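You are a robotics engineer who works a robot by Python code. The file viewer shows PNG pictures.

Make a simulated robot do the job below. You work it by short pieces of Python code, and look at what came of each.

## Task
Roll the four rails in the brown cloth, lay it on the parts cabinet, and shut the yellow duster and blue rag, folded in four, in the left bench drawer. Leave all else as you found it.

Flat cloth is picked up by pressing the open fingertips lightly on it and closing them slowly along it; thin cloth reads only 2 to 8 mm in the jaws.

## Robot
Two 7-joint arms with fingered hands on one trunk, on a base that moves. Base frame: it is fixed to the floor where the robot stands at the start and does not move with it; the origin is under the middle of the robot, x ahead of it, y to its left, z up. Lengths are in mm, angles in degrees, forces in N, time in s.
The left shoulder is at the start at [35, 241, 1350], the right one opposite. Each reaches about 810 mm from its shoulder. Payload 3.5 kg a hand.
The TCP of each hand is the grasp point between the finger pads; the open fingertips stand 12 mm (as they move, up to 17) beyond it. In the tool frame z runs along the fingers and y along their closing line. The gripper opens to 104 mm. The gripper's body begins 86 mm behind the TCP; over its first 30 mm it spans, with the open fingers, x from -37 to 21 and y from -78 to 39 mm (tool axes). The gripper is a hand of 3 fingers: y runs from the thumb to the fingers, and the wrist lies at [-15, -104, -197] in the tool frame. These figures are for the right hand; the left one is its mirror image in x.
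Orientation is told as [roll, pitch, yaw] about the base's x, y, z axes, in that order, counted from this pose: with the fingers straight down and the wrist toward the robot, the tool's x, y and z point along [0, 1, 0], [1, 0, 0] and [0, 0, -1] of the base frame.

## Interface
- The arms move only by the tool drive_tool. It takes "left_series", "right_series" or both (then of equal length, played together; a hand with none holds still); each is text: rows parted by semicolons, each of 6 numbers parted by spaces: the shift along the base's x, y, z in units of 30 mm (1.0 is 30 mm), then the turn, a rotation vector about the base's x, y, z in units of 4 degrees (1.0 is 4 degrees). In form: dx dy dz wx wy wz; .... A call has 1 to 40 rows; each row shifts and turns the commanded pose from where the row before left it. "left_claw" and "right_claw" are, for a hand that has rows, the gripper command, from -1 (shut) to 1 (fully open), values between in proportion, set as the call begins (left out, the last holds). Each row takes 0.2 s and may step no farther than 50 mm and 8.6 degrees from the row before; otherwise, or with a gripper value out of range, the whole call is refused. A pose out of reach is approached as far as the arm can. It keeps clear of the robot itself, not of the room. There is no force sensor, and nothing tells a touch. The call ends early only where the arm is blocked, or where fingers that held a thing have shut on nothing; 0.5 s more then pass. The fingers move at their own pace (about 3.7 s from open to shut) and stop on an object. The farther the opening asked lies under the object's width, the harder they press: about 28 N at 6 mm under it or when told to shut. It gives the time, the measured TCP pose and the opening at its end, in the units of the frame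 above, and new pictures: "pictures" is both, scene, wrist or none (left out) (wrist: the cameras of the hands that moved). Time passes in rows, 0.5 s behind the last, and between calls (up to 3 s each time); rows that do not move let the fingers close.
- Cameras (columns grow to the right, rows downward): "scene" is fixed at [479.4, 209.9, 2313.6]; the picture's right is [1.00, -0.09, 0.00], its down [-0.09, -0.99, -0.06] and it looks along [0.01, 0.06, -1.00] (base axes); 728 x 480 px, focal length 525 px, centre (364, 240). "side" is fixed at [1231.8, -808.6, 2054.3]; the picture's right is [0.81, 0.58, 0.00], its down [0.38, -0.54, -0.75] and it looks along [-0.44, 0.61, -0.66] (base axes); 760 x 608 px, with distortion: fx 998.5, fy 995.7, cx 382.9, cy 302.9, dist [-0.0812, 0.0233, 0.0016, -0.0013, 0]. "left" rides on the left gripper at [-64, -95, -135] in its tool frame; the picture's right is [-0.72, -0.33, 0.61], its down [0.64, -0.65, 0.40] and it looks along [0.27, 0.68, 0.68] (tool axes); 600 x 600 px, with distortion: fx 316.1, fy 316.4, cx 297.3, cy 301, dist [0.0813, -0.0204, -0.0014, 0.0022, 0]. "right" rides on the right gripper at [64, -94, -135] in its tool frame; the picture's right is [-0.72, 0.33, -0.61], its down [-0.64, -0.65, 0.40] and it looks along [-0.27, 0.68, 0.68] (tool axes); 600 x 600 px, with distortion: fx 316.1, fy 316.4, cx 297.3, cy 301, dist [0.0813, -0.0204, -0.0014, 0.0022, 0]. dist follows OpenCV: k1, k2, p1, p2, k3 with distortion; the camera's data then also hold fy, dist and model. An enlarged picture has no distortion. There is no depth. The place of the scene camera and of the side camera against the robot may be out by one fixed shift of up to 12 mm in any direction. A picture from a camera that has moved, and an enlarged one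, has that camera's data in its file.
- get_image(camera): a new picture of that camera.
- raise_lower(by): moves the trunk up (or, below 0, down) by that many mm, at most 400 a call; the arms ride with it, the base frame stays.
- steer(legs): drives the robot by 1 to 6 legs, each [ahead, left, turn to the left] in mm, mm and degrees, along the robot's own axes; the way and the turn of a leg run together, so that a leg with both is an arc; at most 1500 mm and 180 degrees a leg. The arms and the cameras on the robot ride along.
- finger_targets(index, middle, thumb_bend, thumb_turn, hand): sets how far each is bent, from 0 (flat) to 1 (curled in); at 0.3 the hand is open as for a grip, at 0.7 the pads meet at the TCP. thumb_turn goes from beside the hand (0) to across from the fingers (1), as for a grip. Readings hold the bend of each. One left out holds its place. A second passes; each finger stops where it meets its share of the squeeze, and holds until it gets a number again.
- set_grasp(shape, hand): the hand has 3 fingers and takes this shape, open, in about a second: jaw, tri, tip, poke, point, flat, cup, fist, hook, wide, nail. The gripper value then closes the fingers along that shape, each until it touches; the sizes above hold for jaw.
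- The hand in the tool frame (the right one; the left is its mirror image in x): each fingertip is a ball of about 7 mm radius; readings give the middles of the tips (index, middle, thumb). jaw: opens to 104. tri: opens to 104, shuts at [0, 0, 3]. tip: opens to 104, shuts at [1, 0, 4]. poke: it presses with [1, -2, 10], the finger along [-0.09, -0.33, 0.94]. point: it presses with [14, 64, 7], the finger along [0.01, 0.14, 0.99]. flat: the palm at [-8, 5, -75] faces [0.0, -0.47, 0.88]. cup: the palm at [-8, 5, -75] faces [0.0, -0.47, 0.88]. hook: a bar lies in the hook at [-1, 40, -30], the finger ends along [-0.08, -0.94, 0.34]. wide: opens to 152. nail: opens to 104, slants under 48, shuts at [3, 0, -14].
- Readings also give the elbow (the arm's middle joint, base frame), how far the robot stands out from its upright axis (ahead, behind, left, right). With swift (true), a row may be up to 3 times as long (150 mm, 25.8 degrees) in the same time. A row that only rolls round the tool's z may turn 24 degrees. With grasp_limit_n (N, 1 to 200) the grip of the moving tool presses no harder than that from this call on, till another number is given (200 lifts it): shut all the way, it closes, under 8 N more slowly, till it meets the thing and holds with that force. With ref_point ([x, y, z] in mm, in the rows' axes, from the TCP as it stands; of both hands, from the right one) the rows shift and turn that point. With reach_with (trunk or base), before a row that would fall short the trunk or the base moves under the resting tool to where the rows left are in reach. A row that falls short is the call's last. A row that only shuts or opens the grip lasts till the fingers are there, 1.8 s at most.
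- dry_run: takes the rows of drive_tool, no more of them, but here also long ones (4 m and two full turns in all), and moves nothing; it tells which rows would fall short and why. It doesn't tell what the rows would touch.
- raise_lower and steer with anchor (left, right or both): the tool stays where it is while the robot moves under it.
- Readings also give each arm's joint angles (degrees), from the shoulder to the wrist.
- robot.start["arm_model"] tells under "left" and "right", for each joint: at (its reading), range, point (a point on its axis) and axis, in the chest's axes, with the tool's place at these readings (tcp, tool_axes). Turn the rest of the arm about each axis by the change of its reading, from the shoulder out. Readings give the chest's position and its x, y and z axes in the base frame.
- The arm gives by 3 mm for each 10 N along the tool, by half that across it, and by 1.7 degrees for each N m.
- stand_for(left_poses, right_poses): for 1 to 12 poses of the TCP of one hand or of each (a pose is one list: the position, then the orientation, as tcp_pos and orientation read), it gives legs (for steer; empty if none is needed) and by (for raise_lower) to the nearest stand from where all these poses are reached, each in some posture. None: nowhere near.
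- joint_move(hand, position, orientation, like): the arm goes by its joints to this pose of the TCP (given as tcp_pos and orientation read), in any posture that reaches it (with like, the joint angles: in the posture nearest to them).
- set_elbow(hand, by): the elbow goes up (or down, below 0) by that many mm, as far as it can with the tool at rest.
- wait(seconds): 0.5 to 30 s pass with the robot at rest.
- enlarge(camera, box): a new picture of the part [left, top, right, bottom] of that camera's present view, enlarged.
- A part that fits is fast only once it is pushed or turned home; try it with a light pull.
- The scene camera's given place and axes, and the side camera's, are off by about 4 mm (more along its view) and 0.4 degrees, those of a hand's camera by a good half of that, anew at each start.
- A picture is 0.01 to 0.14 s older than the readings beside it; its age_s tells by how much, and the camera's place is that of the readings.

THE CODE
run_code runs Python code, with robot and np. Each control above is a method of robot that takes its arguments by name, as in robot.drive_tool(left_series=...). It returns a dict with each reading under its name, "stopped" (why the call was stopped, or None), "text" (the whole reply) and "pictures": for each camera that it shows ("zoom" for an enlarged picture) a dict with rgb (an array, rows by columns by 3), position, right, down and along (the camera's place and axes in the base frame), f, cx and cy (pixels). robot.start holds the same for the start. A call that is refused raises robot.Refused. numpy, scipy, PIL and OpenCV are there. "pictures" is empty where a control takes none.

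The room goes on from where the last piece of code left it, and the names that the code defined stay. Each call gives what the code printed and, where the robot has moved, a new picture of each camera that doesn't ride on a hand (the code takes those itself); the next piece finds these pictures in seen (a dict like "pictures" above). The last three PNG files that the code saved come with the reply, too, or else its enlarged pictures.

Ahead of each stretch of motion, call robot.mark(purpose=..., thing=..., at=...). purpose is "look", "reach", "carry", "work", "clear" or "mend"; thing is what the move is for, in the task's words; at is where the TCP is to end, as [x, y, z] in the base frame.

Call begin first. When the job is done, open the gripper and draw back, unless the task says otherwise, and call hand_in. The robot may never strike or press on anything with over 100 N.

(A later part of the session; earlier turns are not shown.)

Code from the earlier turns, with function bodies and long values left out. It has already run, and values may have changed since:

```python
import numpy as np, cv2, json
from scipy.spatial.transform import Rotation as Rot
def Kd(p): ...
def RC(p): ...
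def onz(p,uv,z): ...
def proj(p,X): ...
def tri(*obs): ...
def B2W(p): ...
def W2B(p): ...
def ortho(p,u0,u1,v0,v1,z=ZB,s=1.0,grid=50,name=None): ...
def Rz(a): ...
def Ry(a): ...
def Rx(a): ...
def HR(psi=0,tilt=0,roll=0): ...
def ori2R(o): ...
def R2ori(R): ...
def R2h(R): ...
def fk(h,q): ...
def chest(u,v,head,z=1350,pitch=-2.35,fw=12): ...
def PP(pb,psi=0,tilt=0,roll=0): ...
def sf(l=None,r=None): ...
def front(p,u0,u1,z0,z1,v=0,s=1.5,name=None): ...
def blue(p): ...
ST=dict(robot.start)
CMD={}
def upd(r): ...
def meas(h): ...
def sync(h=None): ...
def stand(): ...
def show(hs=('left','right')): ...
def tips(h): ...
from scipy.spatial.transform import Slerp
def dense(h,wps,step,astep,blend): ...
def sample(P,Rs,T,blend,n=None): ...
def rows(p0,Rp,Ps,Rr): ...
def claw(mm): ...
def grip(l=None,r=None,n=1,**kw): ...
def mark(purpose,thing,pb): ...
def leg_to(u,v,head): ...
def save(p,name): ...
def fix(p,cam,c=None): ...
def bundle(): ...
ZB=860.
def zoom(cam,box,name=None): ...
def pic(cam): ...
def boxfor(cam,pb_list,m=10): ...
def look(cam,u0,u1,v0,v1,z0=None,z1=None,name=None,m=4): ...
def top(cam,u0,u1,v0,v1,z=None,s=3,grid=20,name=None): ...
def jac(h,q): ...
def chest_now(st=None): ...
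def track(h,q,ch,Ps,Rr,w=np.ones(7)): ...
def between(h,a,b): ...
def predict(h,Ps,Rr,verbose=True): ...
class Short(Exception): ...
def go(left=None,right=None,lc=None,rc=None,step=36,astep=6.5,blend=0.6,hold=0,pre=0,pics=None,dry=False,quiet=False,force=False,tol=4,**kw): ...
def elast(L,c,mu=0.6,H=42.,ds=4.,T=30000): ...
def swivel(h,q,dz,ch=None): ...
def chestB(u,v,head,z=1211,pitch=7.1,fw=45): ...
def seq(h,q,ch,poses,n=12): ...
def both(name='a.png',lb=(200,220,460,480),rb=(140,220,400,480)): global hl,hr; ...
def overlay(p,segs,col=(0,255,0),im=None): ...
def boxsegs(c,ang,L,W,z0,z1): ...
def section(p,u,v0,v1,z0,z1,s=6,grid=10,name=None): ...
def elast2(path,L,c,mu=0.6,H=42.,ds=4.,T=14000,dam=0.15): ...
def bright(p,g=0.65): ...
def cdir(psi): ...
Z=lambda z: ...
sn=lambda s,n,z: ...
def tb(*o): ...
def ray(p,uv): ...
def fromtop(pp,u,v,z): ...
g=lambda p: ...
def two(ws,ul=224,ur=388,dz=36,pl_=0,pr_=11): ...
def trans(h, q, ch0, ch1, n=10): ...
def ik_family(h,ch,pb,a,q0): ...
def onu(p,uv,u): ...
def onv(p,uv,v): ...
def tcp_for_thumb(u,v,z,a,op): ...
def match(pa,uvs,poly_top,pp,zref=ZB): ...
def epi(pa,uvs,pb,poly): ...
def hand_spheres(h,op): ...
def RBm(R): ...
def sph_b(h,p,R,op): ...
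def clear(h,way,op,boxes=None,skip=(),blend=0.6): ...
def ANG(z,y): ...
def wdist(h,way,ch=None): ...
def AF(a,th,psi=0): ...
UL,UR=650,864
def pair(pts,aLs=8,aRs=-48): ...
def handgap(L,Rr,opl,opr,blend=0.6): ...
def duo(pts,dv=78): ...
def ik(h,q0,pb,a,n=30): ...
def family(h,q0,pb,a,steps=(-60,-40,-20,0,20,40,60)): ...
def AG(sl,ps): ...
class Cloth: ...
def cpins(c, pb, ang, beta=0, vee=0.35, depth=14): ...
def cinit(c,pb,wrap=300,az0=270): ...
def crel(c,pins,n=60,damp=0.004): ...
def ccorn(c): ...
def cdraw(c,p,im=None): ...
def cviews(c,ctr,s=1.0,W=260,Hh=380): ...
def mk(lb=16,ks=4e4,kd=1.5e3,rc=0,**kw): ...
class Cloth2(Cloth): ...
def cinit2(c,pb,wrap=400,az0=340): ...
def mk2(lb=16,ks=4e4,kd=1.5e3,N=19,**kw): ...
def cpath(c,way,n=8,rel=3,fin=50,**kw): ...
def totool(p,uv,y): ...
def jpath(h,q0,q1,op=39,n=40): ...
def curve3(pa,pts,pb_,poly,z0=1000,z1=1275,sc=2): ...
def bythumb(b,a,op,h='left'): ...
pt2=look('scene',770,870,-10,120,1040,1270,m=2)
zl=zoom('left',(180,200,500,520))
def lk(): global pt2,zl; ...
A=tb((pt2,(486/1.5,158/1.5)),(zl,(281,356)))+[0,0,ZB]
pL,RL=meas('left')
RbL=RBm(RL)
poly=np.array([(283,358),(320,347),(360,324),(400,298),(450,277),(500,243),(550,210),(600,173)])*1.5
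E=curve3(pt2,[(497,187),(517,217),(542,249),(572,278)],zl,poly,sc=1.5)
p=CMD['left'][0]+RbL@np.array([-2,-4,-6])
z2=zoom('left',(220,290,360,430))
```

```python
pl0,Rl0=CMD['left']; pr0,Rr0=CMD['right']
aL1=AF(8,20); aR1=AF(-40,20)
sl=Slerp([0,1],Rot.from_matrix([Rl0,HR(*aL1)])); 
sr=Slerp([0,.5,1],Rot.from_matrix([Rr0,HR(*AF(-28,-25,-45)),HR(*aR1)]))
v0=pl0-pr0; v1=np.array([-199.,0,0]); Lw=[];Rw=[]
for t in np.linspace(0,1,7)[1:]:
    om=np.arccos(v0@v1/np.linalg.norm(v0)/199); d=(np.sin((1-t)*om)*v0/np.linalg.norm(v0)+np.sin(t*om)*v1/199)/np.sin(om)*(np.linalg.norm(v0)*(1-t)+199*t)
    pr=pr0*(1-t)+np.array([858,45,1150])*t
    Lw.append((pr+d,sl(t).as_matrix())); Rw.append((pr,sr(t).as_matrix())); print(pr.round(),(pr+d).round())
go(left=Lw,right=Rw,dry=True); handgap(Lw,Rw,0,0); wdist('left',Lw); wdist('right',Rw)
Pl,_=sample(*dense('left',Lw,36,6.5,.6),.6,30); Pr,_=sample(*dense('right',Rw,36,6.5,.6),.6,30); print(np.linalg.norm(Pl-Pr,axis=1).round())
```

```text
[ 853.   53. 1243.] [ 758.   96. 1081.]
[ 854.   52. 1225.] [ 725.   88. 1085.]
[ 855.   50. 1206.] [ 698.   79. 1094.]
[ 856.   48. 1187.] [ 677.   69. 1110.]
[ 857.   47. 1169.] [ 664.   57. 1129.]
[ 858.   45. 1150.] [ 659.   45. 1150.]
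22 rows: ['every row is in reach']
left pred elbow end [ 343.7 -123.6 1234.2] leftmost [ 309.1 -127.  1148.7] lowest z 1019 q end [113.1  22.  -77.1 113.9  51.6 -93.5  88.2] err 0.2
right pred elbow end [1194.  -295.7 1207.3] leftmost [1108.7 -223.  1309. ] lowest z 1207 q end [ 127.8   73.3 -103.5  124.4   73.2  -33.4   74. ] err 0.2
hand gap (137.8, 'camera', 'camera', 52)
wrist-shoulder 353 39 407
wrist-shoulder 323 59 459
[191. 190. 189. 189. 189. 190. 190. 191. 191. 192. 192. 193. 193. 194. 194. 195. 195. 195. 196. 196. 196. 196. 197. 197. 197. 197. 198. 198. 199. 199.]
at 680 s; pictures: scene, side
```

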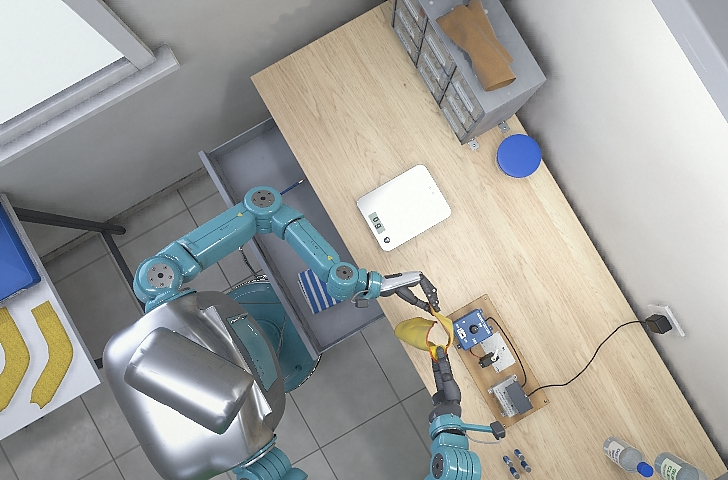

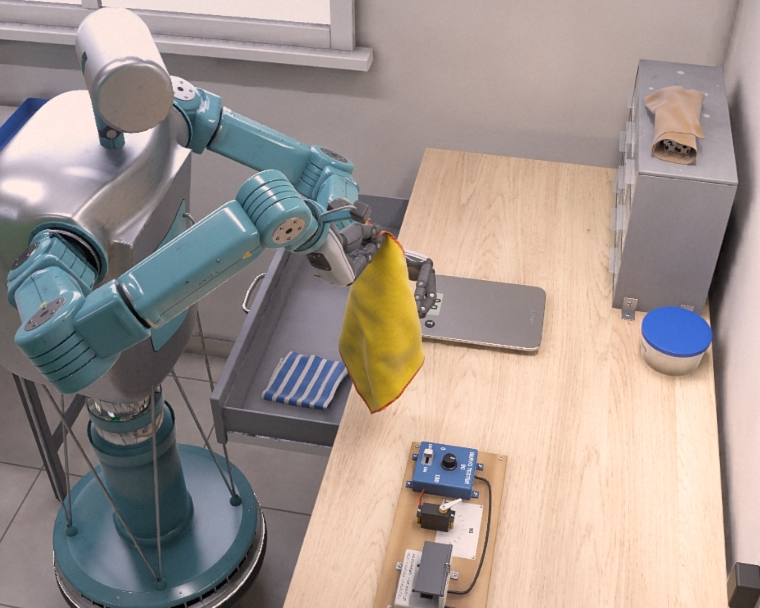

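```python
for k,t in enumerate(np.linspace(0,1,7)[1:]):
    Lw[k]=(Lw[k][0]+[0,-25*t,0],Lw[k][1]); Rw[k]=(Rw[k][0]+[0,-25*t,0],Rw[k][1])
mark('work','yellow duster: spread by two corners',Lw[-1][0])
r=go(left=Lw,right=Rw,hold=2)
ps=look('side',620,900,-60,100,890,1200,name='a.png')
pt=look('scene',620,900,-60,100,890,1200,name='b.png')
hl=pic('left'); hr=pic('right'); save(np.hstack([hl['rgb'],hr['rgb']]),'c.png')
```

```text
left tcp [ 658.7   20.1 1150.7] ang [-0.1 20.1 -8. ] open 0.0 elbow [ 343.4 -124.  1237. ] q [113.6  22.  -75.8 118.7  52.9 -97.3  91.4] err [-0.3  0.1  0.7]
right tcp [ 859.7   20.  1149.2] ang [-0.  19.9 40.3] open 0.0 elbow [1201.4 -313.1 1198. ] q [ 127.9   77.3 -101.8  129.6   72.8  -35.5   75.4] err [ 1.7 -0.  -0.8]
stand [ 672.7 -479.1    0.4] chest [ 673.5 -421.4 1162.2] t 684.6 stopped None
at 685 s; pictures: scene, side, a.png, b.png, c.png
```

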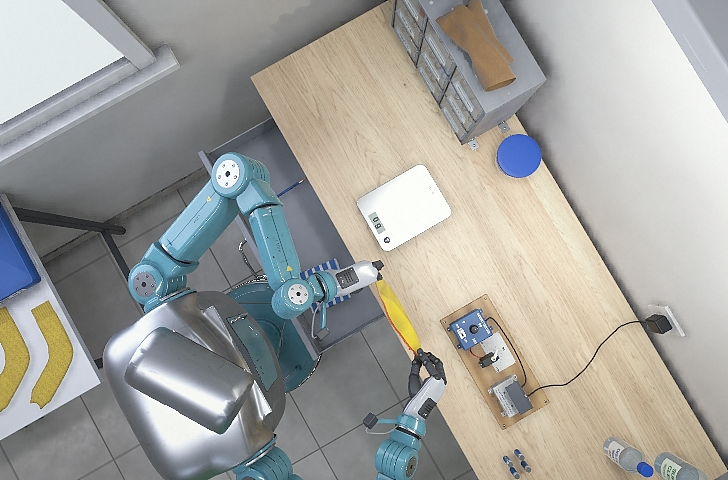

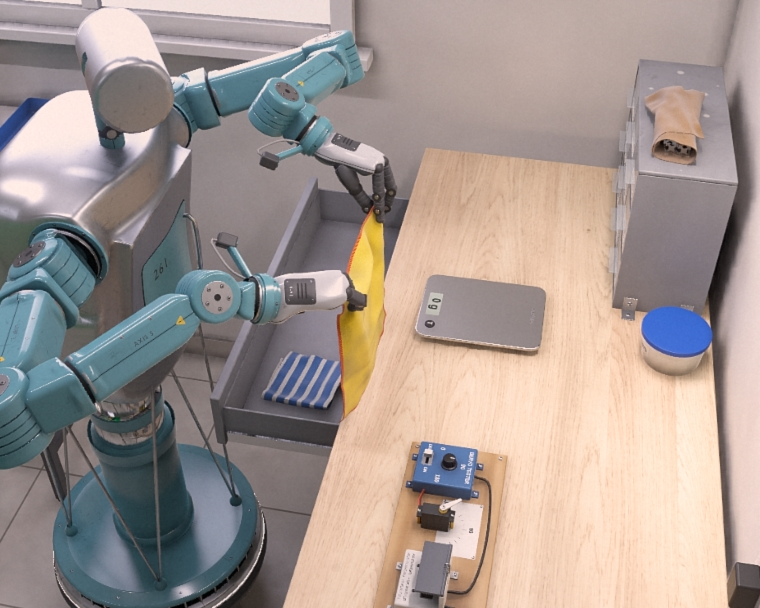

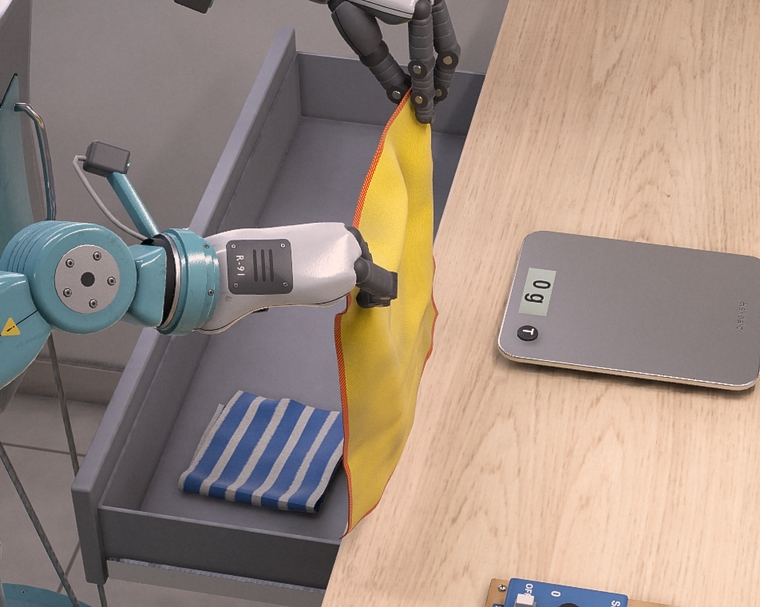

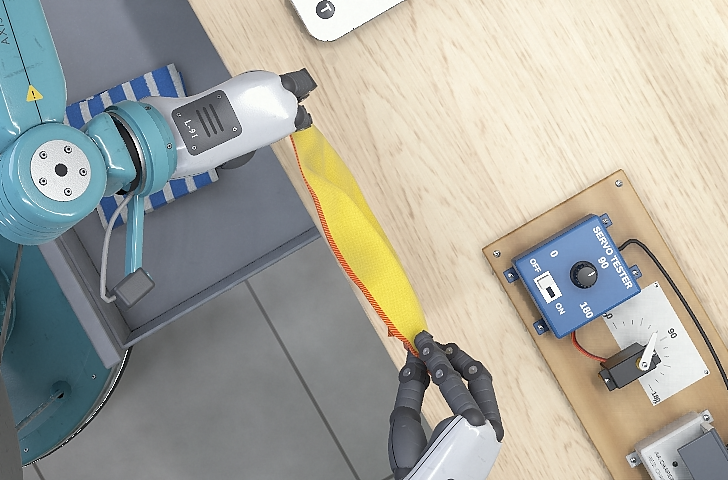

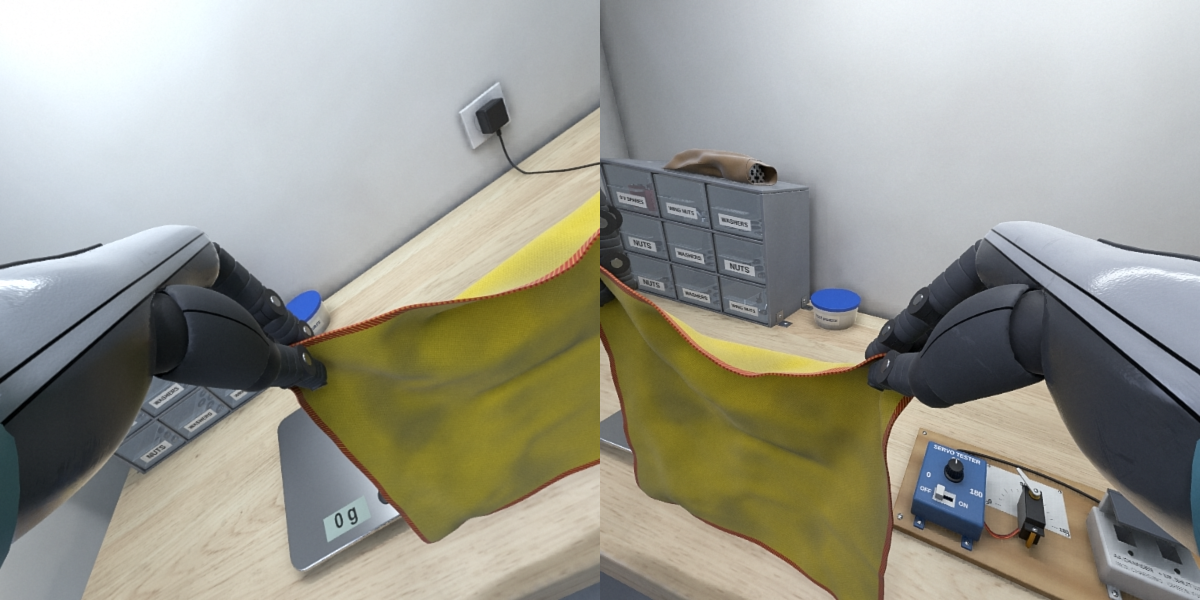

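```python
Bc=tb((hl,(429,543)),(hr,(38,484))); print('B',Bc, tri((hl,(429,543)),(hr,(38,484)))[1])
print('B side',proj(ps,B2W(Bc+[0,0,ZB])))
Cc=tb((ps,(343,538)),(pt,(389,336))); print('C',Cc,tri((ps,(343,538)),(pt,(389,336)))[1])
a1=front(hl,620,900,900,1180,v=20,s=2.5); a2=front(hr,620,900,900,1180,v=20,s=2.5); save(np.hstack([a1,a2]),'a.png')
for uv in((320,215),(345,268),(370,300),(395,332)): print(W2B(onz(pt,uv,1150)).round())
```

```text
B [631.5  18.2  77.4] [0.9, 0.9]
B side [[426.1 297.5]]
C [876.3   2.6  48.4] [2.1, 2.1]
[ 733.    1. 1150.]
[ 776.   -2. 1150.]
[ 806.    2. 1150.]
[ 835.    6. 1150.]
at 685 s; pictures: a.png
```

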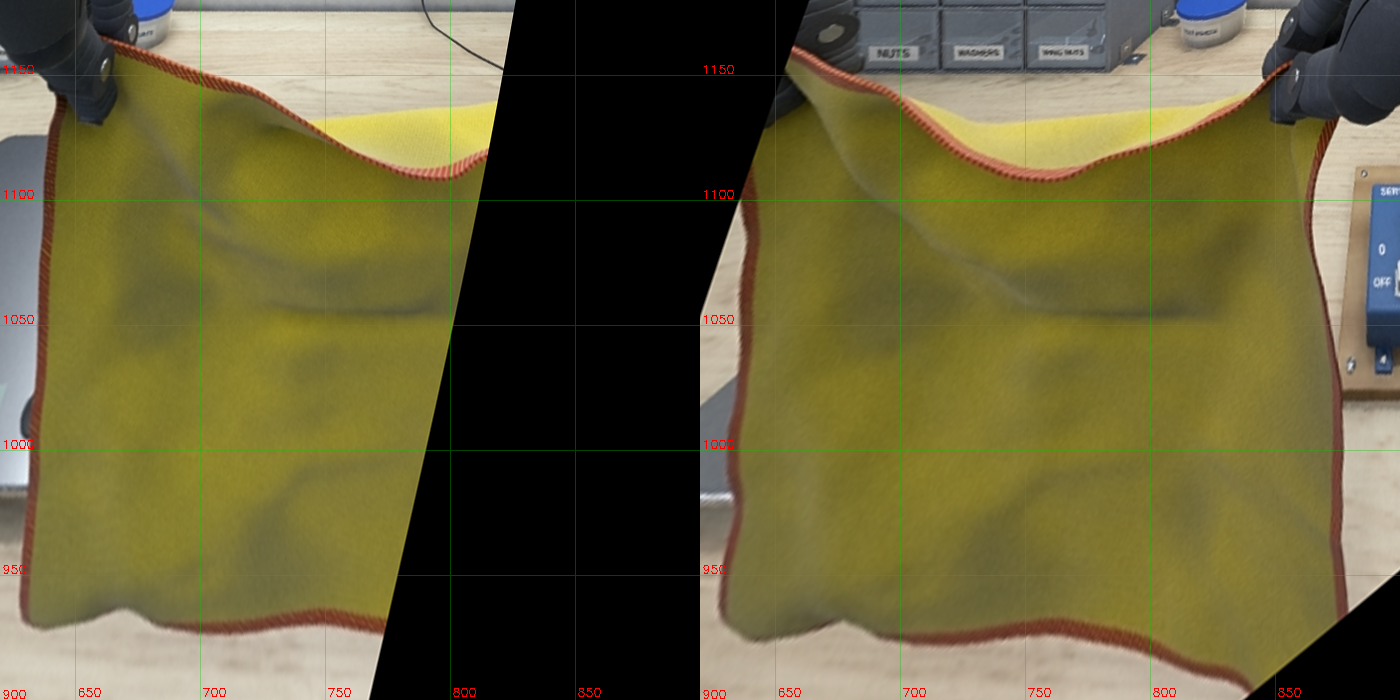

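```python
sB=look('side',625,700,0,50,915,960,m=6); sC=look('side',850,890,-10,30,900,950,m=6)
save(np.hstack([sB['rgb'],sC['rgb']]),'a.png')
lB=zoom('left',(390,470,490,570)); rB=zoom('right',(10,440,110,540)); rC=zoom('right',(200,500,300,600))
save(np.hstack([g(lB),g(rB),g(rC)]),'b.png')
tC=look('scene',840,890,-15,35,910,1150,m=3); save(tC,'c.png')
```

```text
at 685 s; pictures: a.png, b.png, c.png
```

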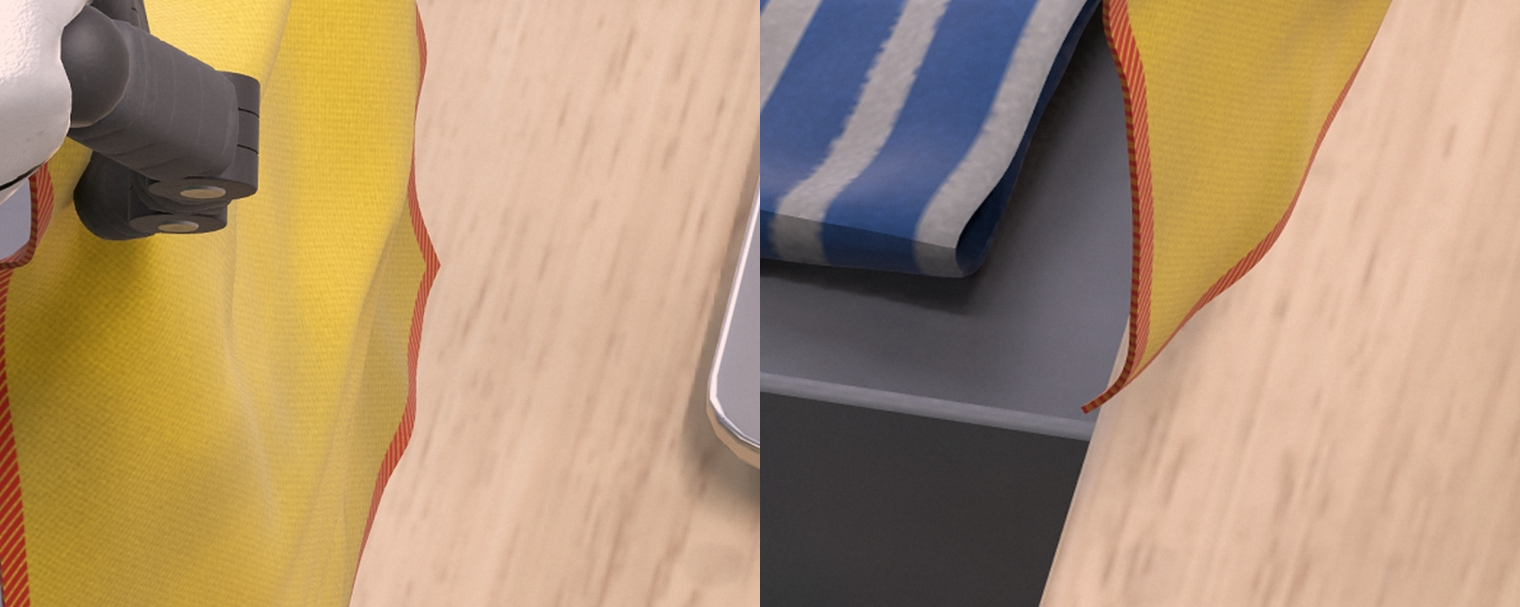

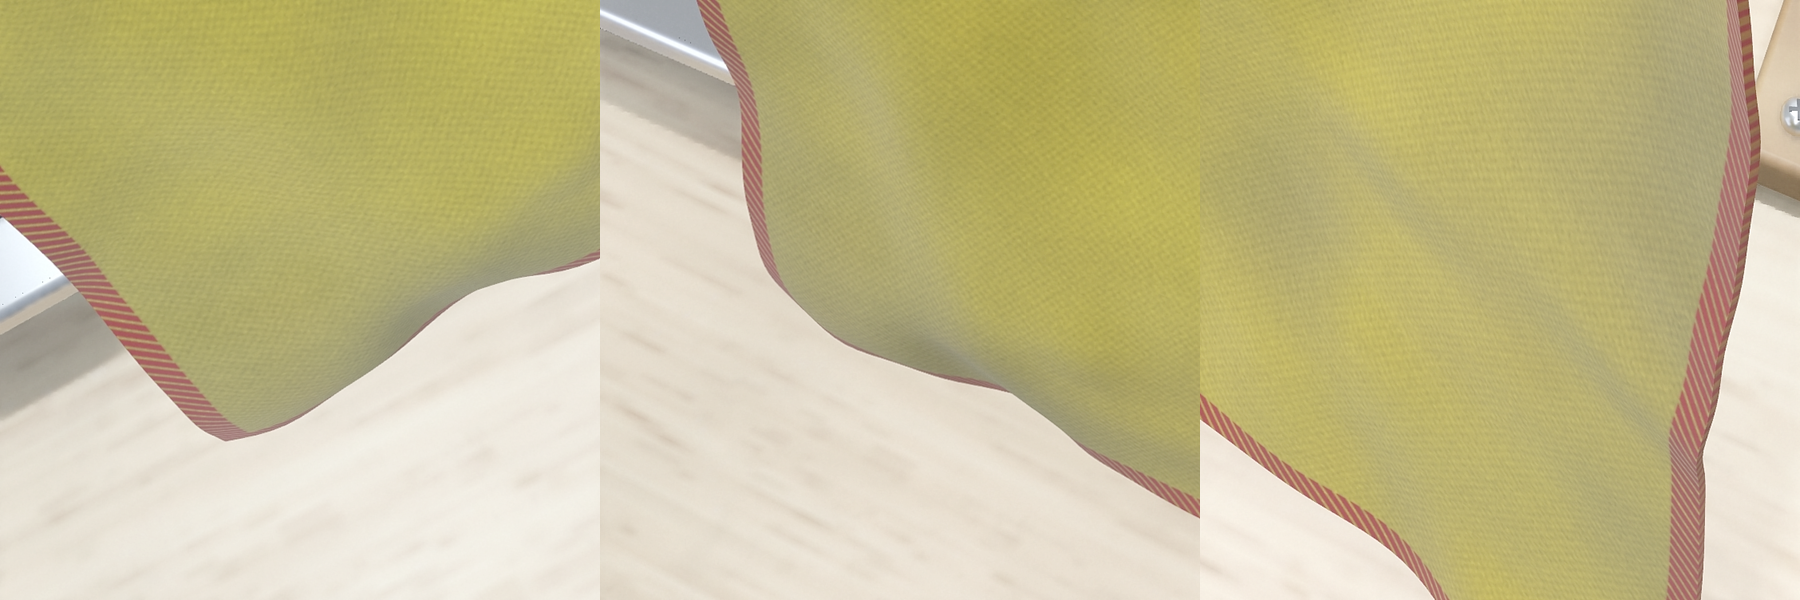

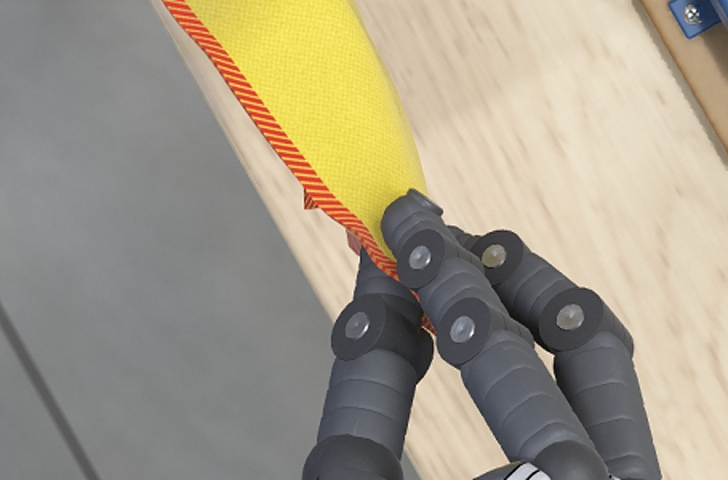

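```python
print('B',tb((sB,(440,265)),(lB,(226,440))),tri((sB,(440,265)),(lB,(226,440)))[1])
print('C',tb((sC,(323,411)),(tC,(305,208))),tri((sC,(323,411)),(tC,(305,208)))[1])
print(UL,UR)
import linecache
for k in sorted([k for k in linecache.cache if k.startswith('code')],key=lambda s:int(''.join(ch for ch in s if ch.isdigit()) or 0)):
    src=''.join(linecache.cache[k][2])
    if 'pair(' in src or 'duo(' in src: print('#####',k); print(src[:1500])
```

```text
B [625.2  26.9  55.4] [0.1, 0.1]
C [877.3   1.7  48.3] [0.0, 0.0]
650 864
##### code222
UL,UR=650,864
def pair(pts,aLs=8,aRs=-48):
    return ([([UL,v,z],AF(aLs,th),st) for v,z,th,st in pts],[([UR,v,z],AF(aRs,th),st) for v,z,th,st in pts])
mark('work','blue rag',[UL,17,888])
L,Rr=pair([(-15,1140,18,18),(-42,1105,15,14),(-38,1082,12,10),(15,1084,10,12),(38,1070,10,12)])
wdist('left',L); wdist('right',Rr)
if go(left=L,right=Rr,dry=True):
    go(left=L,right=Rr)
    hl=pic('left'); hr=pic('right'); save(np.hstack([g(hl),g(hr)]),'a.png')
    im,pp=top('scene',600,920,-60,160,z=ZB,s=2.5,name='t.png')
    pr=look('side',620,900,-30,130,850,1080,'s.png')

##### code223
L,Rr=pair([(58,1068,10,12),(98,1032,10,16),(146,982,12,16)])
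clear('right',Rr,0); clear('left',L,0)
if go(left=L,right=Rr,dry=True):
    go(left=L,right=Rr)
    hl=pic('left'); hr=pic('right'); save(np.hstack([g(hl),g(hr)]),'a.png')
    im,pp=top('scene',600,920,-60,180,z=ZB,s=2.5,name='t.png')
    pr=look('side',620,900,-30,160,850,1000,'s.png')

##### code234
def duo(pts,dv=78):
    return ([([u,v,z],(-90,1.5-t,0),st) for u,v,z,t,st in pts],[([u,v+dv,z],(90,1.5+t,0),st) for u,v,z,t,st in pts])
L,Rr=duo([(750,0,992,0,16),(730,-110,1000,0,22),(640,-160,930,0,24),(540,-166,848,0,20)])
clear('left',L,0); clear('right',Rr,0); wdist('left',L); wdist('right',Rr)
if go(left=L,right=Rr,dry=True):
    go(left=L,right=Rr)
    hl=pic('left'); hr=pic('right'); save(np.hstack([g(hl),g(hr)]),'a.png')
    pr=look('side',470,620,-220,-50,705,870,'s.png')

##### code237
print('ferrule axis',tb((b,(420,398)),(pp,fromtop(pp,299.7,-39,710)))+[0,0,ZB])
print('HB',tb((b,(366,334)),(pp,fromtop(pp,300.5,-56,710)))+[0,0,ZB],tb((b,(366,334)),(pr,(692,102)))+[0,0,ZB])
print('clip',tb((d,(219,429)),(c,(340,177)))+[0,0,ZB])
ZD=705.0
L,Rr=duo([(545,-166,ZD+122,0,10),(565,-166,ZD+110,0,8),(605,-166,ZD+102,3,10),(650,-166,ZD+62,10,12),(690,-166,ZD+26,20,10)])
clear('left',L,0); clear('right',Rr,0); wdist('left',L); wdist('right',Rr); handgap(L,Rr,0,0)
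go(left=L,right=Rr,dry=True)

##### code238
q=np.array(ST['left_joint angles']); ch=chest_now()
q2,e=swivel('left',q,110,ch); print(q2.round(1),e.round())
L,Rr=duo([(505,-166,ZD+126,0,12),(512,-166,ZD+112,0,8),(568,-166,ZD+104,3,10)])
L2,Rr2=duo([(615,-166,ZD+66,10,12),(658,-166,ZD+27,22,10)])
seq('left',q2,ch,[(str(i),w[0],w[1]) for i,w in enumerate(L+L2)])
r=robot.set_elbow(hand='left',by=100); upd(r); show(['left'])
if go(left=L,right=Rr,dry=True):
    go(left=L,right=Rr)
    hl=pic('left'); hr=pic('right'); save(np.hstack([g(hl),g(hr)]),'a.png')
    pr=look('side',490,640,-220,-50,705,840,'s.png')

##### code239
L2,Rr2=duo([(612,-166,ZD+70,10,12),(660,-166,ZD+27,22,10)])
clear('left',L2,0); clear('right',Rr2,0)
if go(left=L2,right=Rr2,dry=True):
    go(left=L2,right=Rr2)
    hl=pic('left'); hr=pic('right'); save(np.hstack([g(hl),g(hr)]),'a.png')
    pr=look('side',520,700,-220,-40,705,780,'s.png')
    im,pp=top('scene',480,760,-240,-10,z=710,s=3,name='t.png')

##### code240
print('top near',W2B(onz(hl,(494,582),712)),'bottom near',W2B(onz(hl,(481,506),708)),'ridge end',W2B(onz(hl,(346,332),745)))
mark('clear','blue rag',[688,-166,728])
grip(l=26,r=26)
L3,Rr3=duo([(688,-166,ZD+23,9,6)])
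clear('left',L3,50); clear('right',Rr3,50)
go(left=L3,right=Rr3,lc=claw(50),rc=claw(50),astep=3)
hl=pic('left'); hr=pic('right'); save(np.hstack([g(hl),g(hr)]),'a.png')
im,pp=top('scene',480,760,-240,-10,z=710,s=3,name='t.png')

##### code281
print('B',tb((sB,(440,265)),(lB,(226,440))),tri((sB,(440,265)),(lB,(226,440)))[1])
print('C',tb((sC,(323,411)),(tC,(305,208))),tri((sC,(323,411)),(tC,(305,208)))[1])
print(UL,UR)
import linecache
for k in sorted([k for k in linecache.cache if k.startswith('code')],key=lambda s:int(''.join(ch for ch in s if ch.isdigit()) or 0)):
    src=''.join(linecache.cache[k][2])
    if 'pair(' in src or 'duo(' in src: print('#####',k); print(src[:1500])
at 685 s; pictures: none, as the robot has not moved
```

```python
polyR=[(38,484),(50,496),(78,505),(100,517),(150,533),(200,560),(235,587),(245,600)]
def curveu(pa,pts,pb_,poly,us=(600,900)):
    poly=np.array(poly,float); t=np.linspace(0,len(poly)-1,800); pl=np.stack([np.interp(t,np.arange(len(poly)),poly[:,k]) for k in range(2)],1)
    for uv in pts:
        zs=np.arange(890,960,0.25); X=np.array([onz(pa,uv,z) for z in zs]); q=proj(pb_,X); d=np.linalg.norm(q[:,None]-pl[None],axis=2).min(1); i=d.argmin(); print(uv,W2B(X[i]).round(1),round(d[i],1))
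# hem polyline from colour in the right camera
rgb=hr['rgb'].astype(int); yel=((rgb[...,0]-rgb[...,2])>28)&(rgb[...,2]<85)
polyR=[(x,np.nonzero(yel[400:,x])[0].max()+400.5) for x in range(40,240,6)]
print(polyR[::4])
sh=look('side',625,880,0,45,905,935,m=6); save(sh,'a.png')
rgb=sh['rgb'].astype(int); yel=(rgb[...,2]<rgb[...,0]*0.5)&(rgb[...,0]>120)
pts=[(np.nonzero(yel[y])[0].max()+.5,y) for y in range(60,580,35) if yel[y].any()]
curveu(sh,pts,hr,polyR)
```

```text
[(40, np.float64(487.5)), (64, np.float64(501.5)), (88, np.float64(510.5)), (112, np.float64(525.5)), (136, np.float64(535.5)), (160, np.float64(545.5)), (184, np.float64(560.5)), (208, np.float64(578.5)), (232, np.float64(594.5))]
(np.float64(462.5), 60) [623.7  23.8 922.2] 0.1
(np.float64(462.5), 95) [632.1  25.5 911.5] 0.1
(np.float64(457.5), 130) [651.2  27.3 910.5] 0.1
(np.float64(451.5), 165) [670.1  28.7 909.5] 0.1
(np.float64(435.5), 200) [689.5  26.4 908.5] 0.1
(np.float64(424.5), 235) [708.6  26.  908. ] 0.1
(np.float64(419.5), 270) [724.8  27.4 905.2] 0.1
(np.float64(415.5), 305) [741.4  29.3 903.2] 0.1
(np.float64(403.5), 340) [760.9  28.8 904. ] 0.1
(np.float64(389.5), 375) [779.6  27.5 904. ] 0.1
(np.float64(373.5), 410) [798.3  25.5 904.2] 0.1
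(np.float64(355.5), 445) [816.4  22.7 904. ] 0.0
(np.float64(340.5), 480) [834.2  21.1 904. ] 0.0
(np.float64(302.5), 515) [853.6  11.5 904.2] 20.8
at 685 s; pictures: a.png
```

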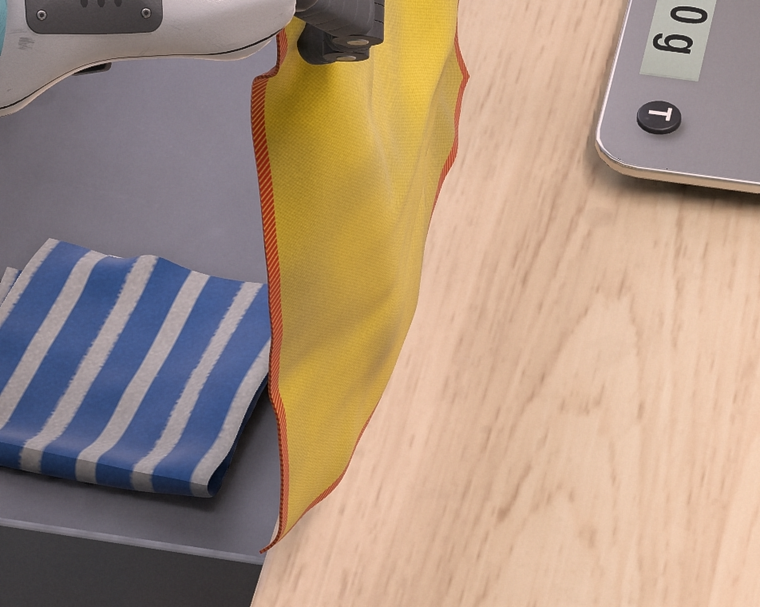

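```python
UL,UR=657.5,864.5
def pair2(pts,aLs=8,aRs=-42,dz=6):
    return ([([UL,v,z],AF(aLs,th),st) for v,z,th,st in pts],[([UR,v,z+dz],AF(aRs,th),st) for v,z,th,st in pts])
L,Rr=pair2([(-15,1140,18,18),(-42,1108,15,14),(-38,1086,12,10),(15,1087,10,12),(38,1074,10,12)])
wdist('left',L); wdist('right',Rr)
mark('work','yellow duster: first fold',[UL,10,889])
if go(left=L,right=Rr,dry=True):
    go(left=L,right=Rr)
    hl=pic('left'); hr=pic('right'); save(np.hstack([g(hl),g(hr)]),'a.png')
    im,pp=top('scene',600,920,-60,160,z=ZB,s=2.5,name='t.png')
    pr=look('side',620,900,-30,130,850,1080,'s.png')
```

```text
wrist-shoulder 301 24 366
wrist-shoulder 250 23 328
16 rows: ['every row is in reach']
left pred elbow end [ 340.5 -117.  1195.5] leftmost [ 340.3 -117.2 1196.6] lowest z 1195 q end [105.7  22.7 -79.5 113.7  53.4 -91.5  89.3] err 0.2
right pred elbow end [1196.2 -295.4 1191.5] leftmost [1196.2 -295.4 1191.5] lowest z 1171 q end [ 121.6   74.4 -107.3  123.1   78.5  -30.7   70. ] err 0.3
left tcp [ 658.    38.1 1074.3] ang [ 0.1 10.2 -8.1] open 0.0 elbow [ 338.7 -119.7 1208. ] q [108.7  23.1 -82.6 113.8  54.9 -89.2  91.2] err [0.5 0.1 0.3]
right tcp [ 866.2   38.1 1078.9] ang [-0.3  9.9 42.1] open 0.0 elbow [1196.7 -296.7 1195. ] q [ 124.6   74.4 -110.7  123.2   78.4  -29.9   70.6] err [ 1.7  0.1 -1.1]
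stand [ 672.7 -479.1    0.4] chest [ 673.5 -421.2 1161.7] t 689.0 stopped None
at 689 s; pictures: scene, side, a.png, t.png, s.png
```

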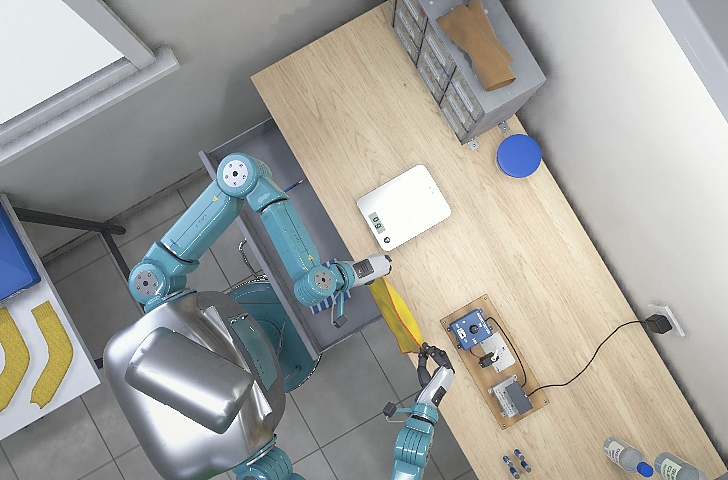

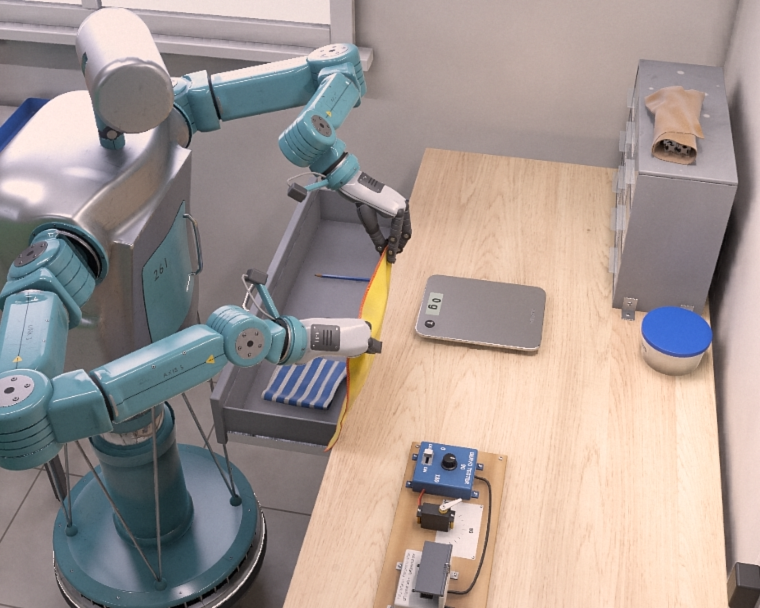

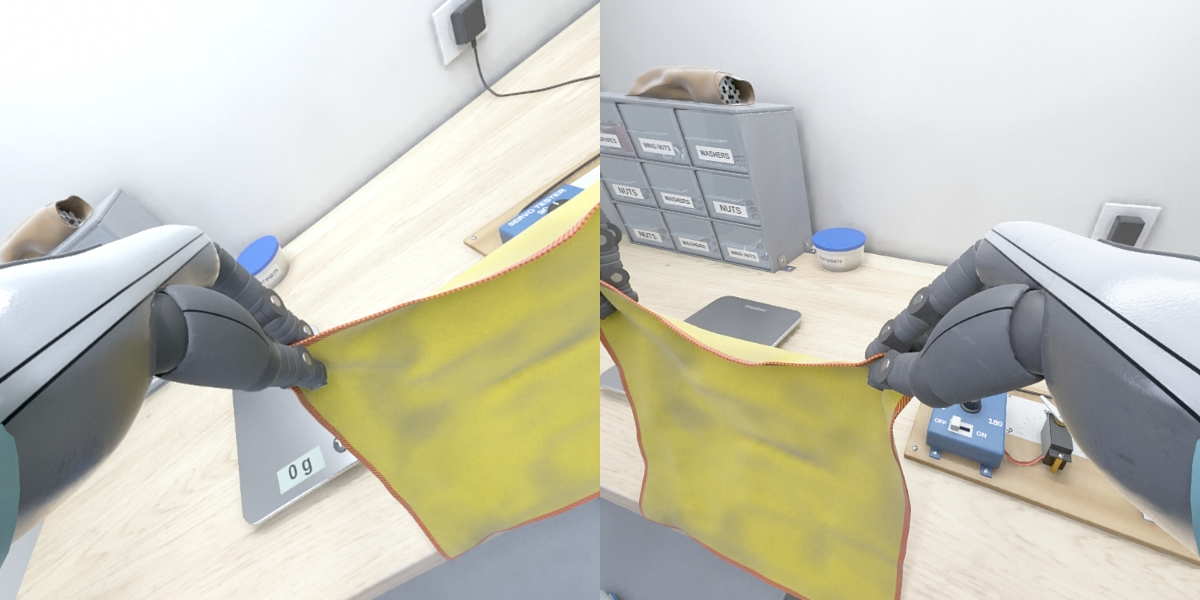

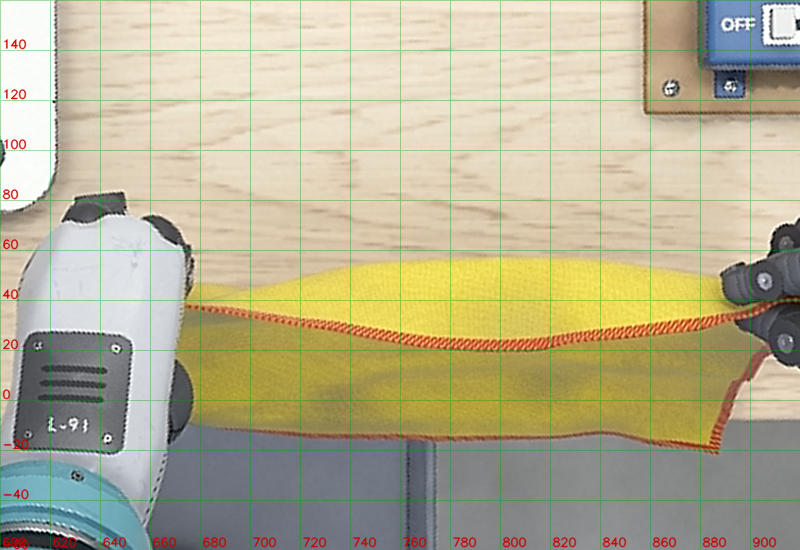

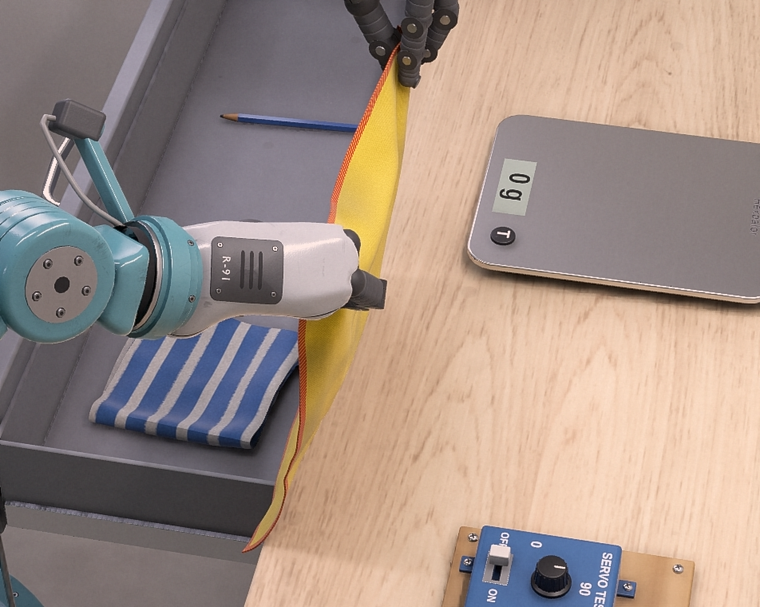

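```python
L,Rr=pair2([(58,1070,10,12),(96,1034,10,16),(118,995,14,16),(122,969,18,12)])
clear('right',Rr,0); clear('left',L,0)
if go(left=L,right=Rr,dry=True):
    go(left=L,right=Rr)
    hl=pic('left'); hr=pic('right'); save(np.hstack([g(hl),g(hr)]),'a.png')
    im,pp=top('scene',600,920,-60,180,z=ZB,s=2.5,name='t.png')
    pr=look('side',620,900,-30,160,850,1000,'s.png')
```

```text
right {'tester': (35.1, 'middle', [864.0, 122.0, 975.0])}
left {}
12 rows: ['every row is in reach']
left pred elbow end [ 346.5 -113.2 1140.4] leftmost [ 338.9 -119.3 1207.6] lowest z 1140 q end [ 96.3  21.6 -93.2 101.8  31.1 -73.4  92.1] err 0.2
right pred elbow end [1169.2 -237.8 1140.6] leftmost [1168.7 -236.7 1172.9] lowest z 1141 q end [  95.1   63.2 -100.6  104.5   46.8  -11.1   83.2] err 0.2
left tcp [658.1 121.9 968.9] ang [ 0.1 18.2 -8. ] open 0.0 elbow [ 347.4 -112.6 1141. ] q [ 96.7  21.5 -93.7 101.9  31.  -73.4  92.6] err [ 0.6 -0.1 -0.1]
right tcp [866.  122.  973.4] ang [-0.2 18.  42. ] open 0.0 elbow [1169.8 -239.6 1136. ] q [ 93.1  63.5 -98.3 104.5  48.  -11.7  81.1] err [ 1.5 -0.  -1.6]
stand [ 672.7 -479.1    0.4] chest [ 673.4 -421.2 1161.3] t 691.9 stopped None
at 692 s; pictures: scene, side, a.png, t.png, s.png
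```

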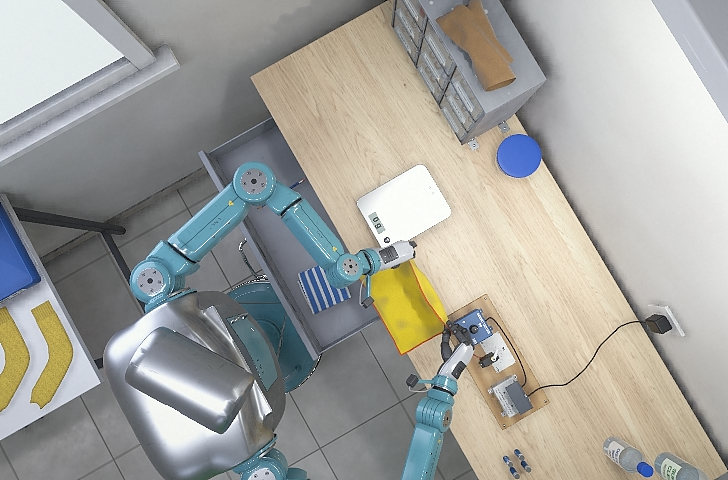

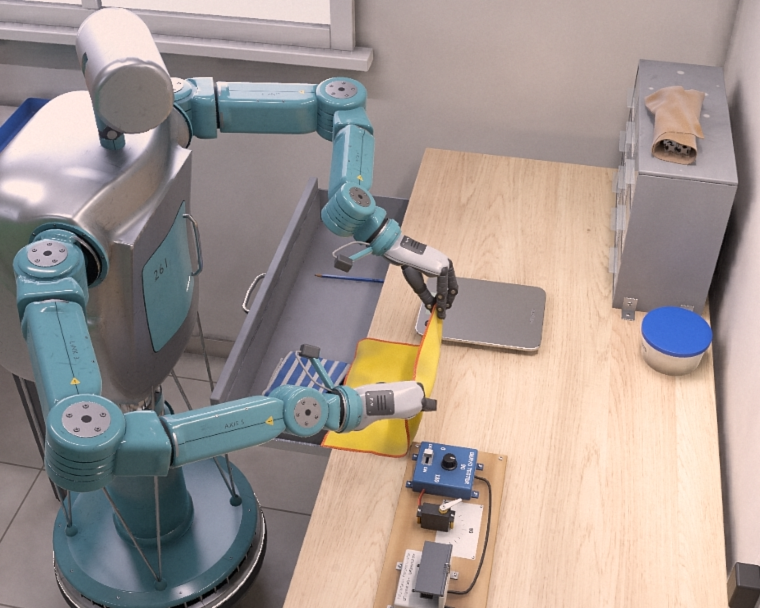

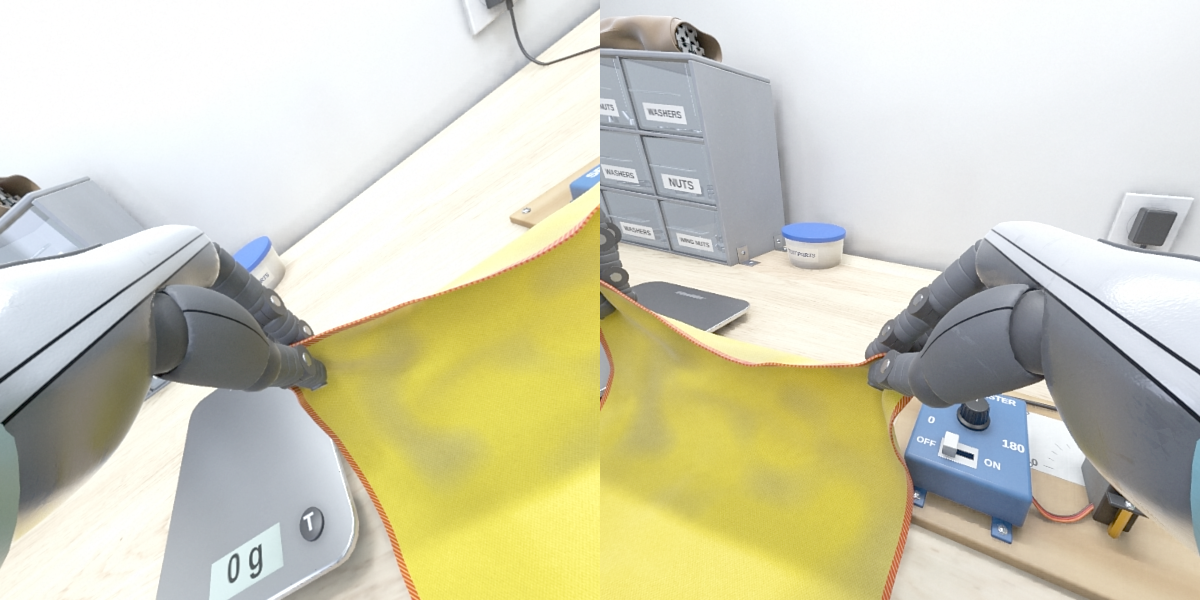

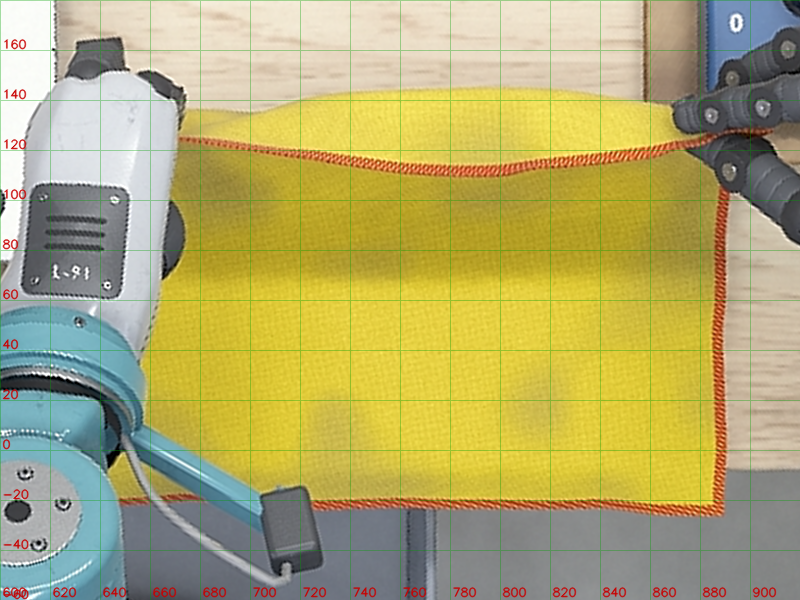

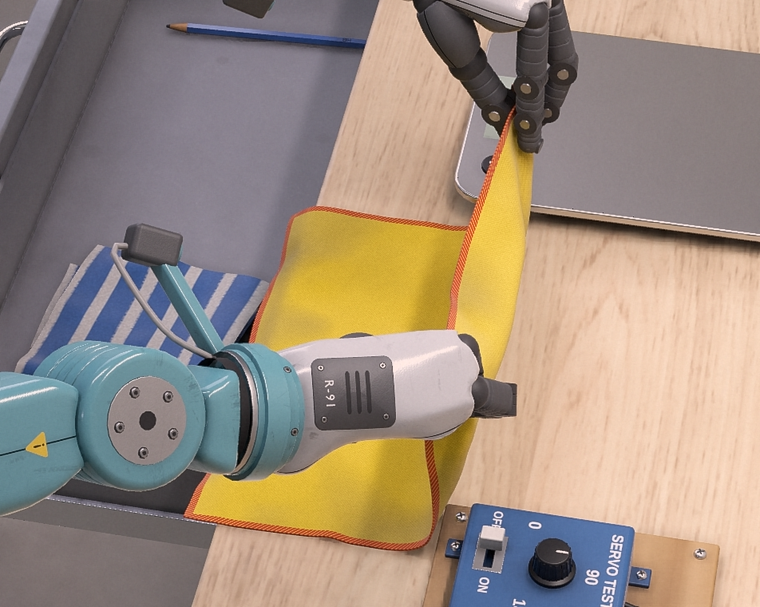

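```python
print('left corner',W2B(onz(pr,(294,214),ZB-2)),'left edge',W2B(onz(pr,(450,226),ZB+2)),'right corner',W2B(onz(pr,(186,518),ZB)))
L=[([UL,104,967],AF(8,21),14),([UL,64,944],AF(8,32),16),([UL,32,915],AF(8,43),14),([UL,11,892],AF(8,50),10)]
Rr=[([UR,104,973],AF(-42,21),14),([UR,62,950],AF(-42,32),16),([UR,27,918],AF(-43,43),14),([UR,5,893],AF(-44,50),10)]
clear('right',Rr,0); clear('left',L,0); wdist('right',Rr); wdist('left',L)
if go(left=L,right=Rr,dry=True):
    go(left=L,right=Rr)
    hl=pic('left'); hr=pic('right'); save(np.hstack([g(hl),g(hr)]),'a.png')
    im,pp=top('scene',600,920,-60,160,z=ZB+4,s=2.7,name='t.png')
    pr=look('side',620,900,-30,130,850,920,'s.png')
```

```text
left corner [639.3 -19.  858. ] left edge [635.1  77.1 862. ] right corner [889.2 -24.7 860. ]
right {'slab': (18.0, 'thumb', [864.0, 5.0, 893.0]), 'tester': (33.7, 'middle', [864.0, 99.0, 970.0])}
left {'slab': (16.5, 'thumb', [658.0, 11.0, 892.0]), 'scale': (46.4, 'middle', [658.0, 35.0, 918.0])}
wrist-shoulder 346 31 401
wrist-shoulder 338 37 410
13 rows: ['every row is in reach']
left pred elbow end [ 367.2 -130.4 1043.2] leftmost [ 339.1 -117.2 1121.5] lowest z 1043 q end [  79.4   16.9 -119.1  117.8  -27.5 -103.6  115.6] err 0.1
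right pred elbow end [1097.4 -428.7  918.7] leftmost [1097.4 -428.7  918.7] lowest z 919 q end [ -4.4  38.2  -8.3 113.7 -35.5  13.6  96.8] err 0.3
left tcp [657.3  10.8 892.1] ang [-0.1 50.3 -8.1] open 0.0 elbow [ 360.6 -137.2 1031. ] q [  76.5   18.4 -116.3  117.8  -30.3 -102.   112.7] err [-0.2 -0.2  0.1]
right tcp [866.6   4.7 891.3] ang [-0.4 50.  44.4] open 0.0 elbow [1096.1 -430.1  918. ] q [ -4.7  37.9  -7.9 113.3 -34.5  14.2  95.7] err [ 2.1 -0.3 -1.7]
stand [ 672.7 -479.1    0.4] chest [ 673.6 -421.1 1161.4] t 695.1 stopped None
at 695 s; pictures: scene, side, a.png, t.png, s.png
```

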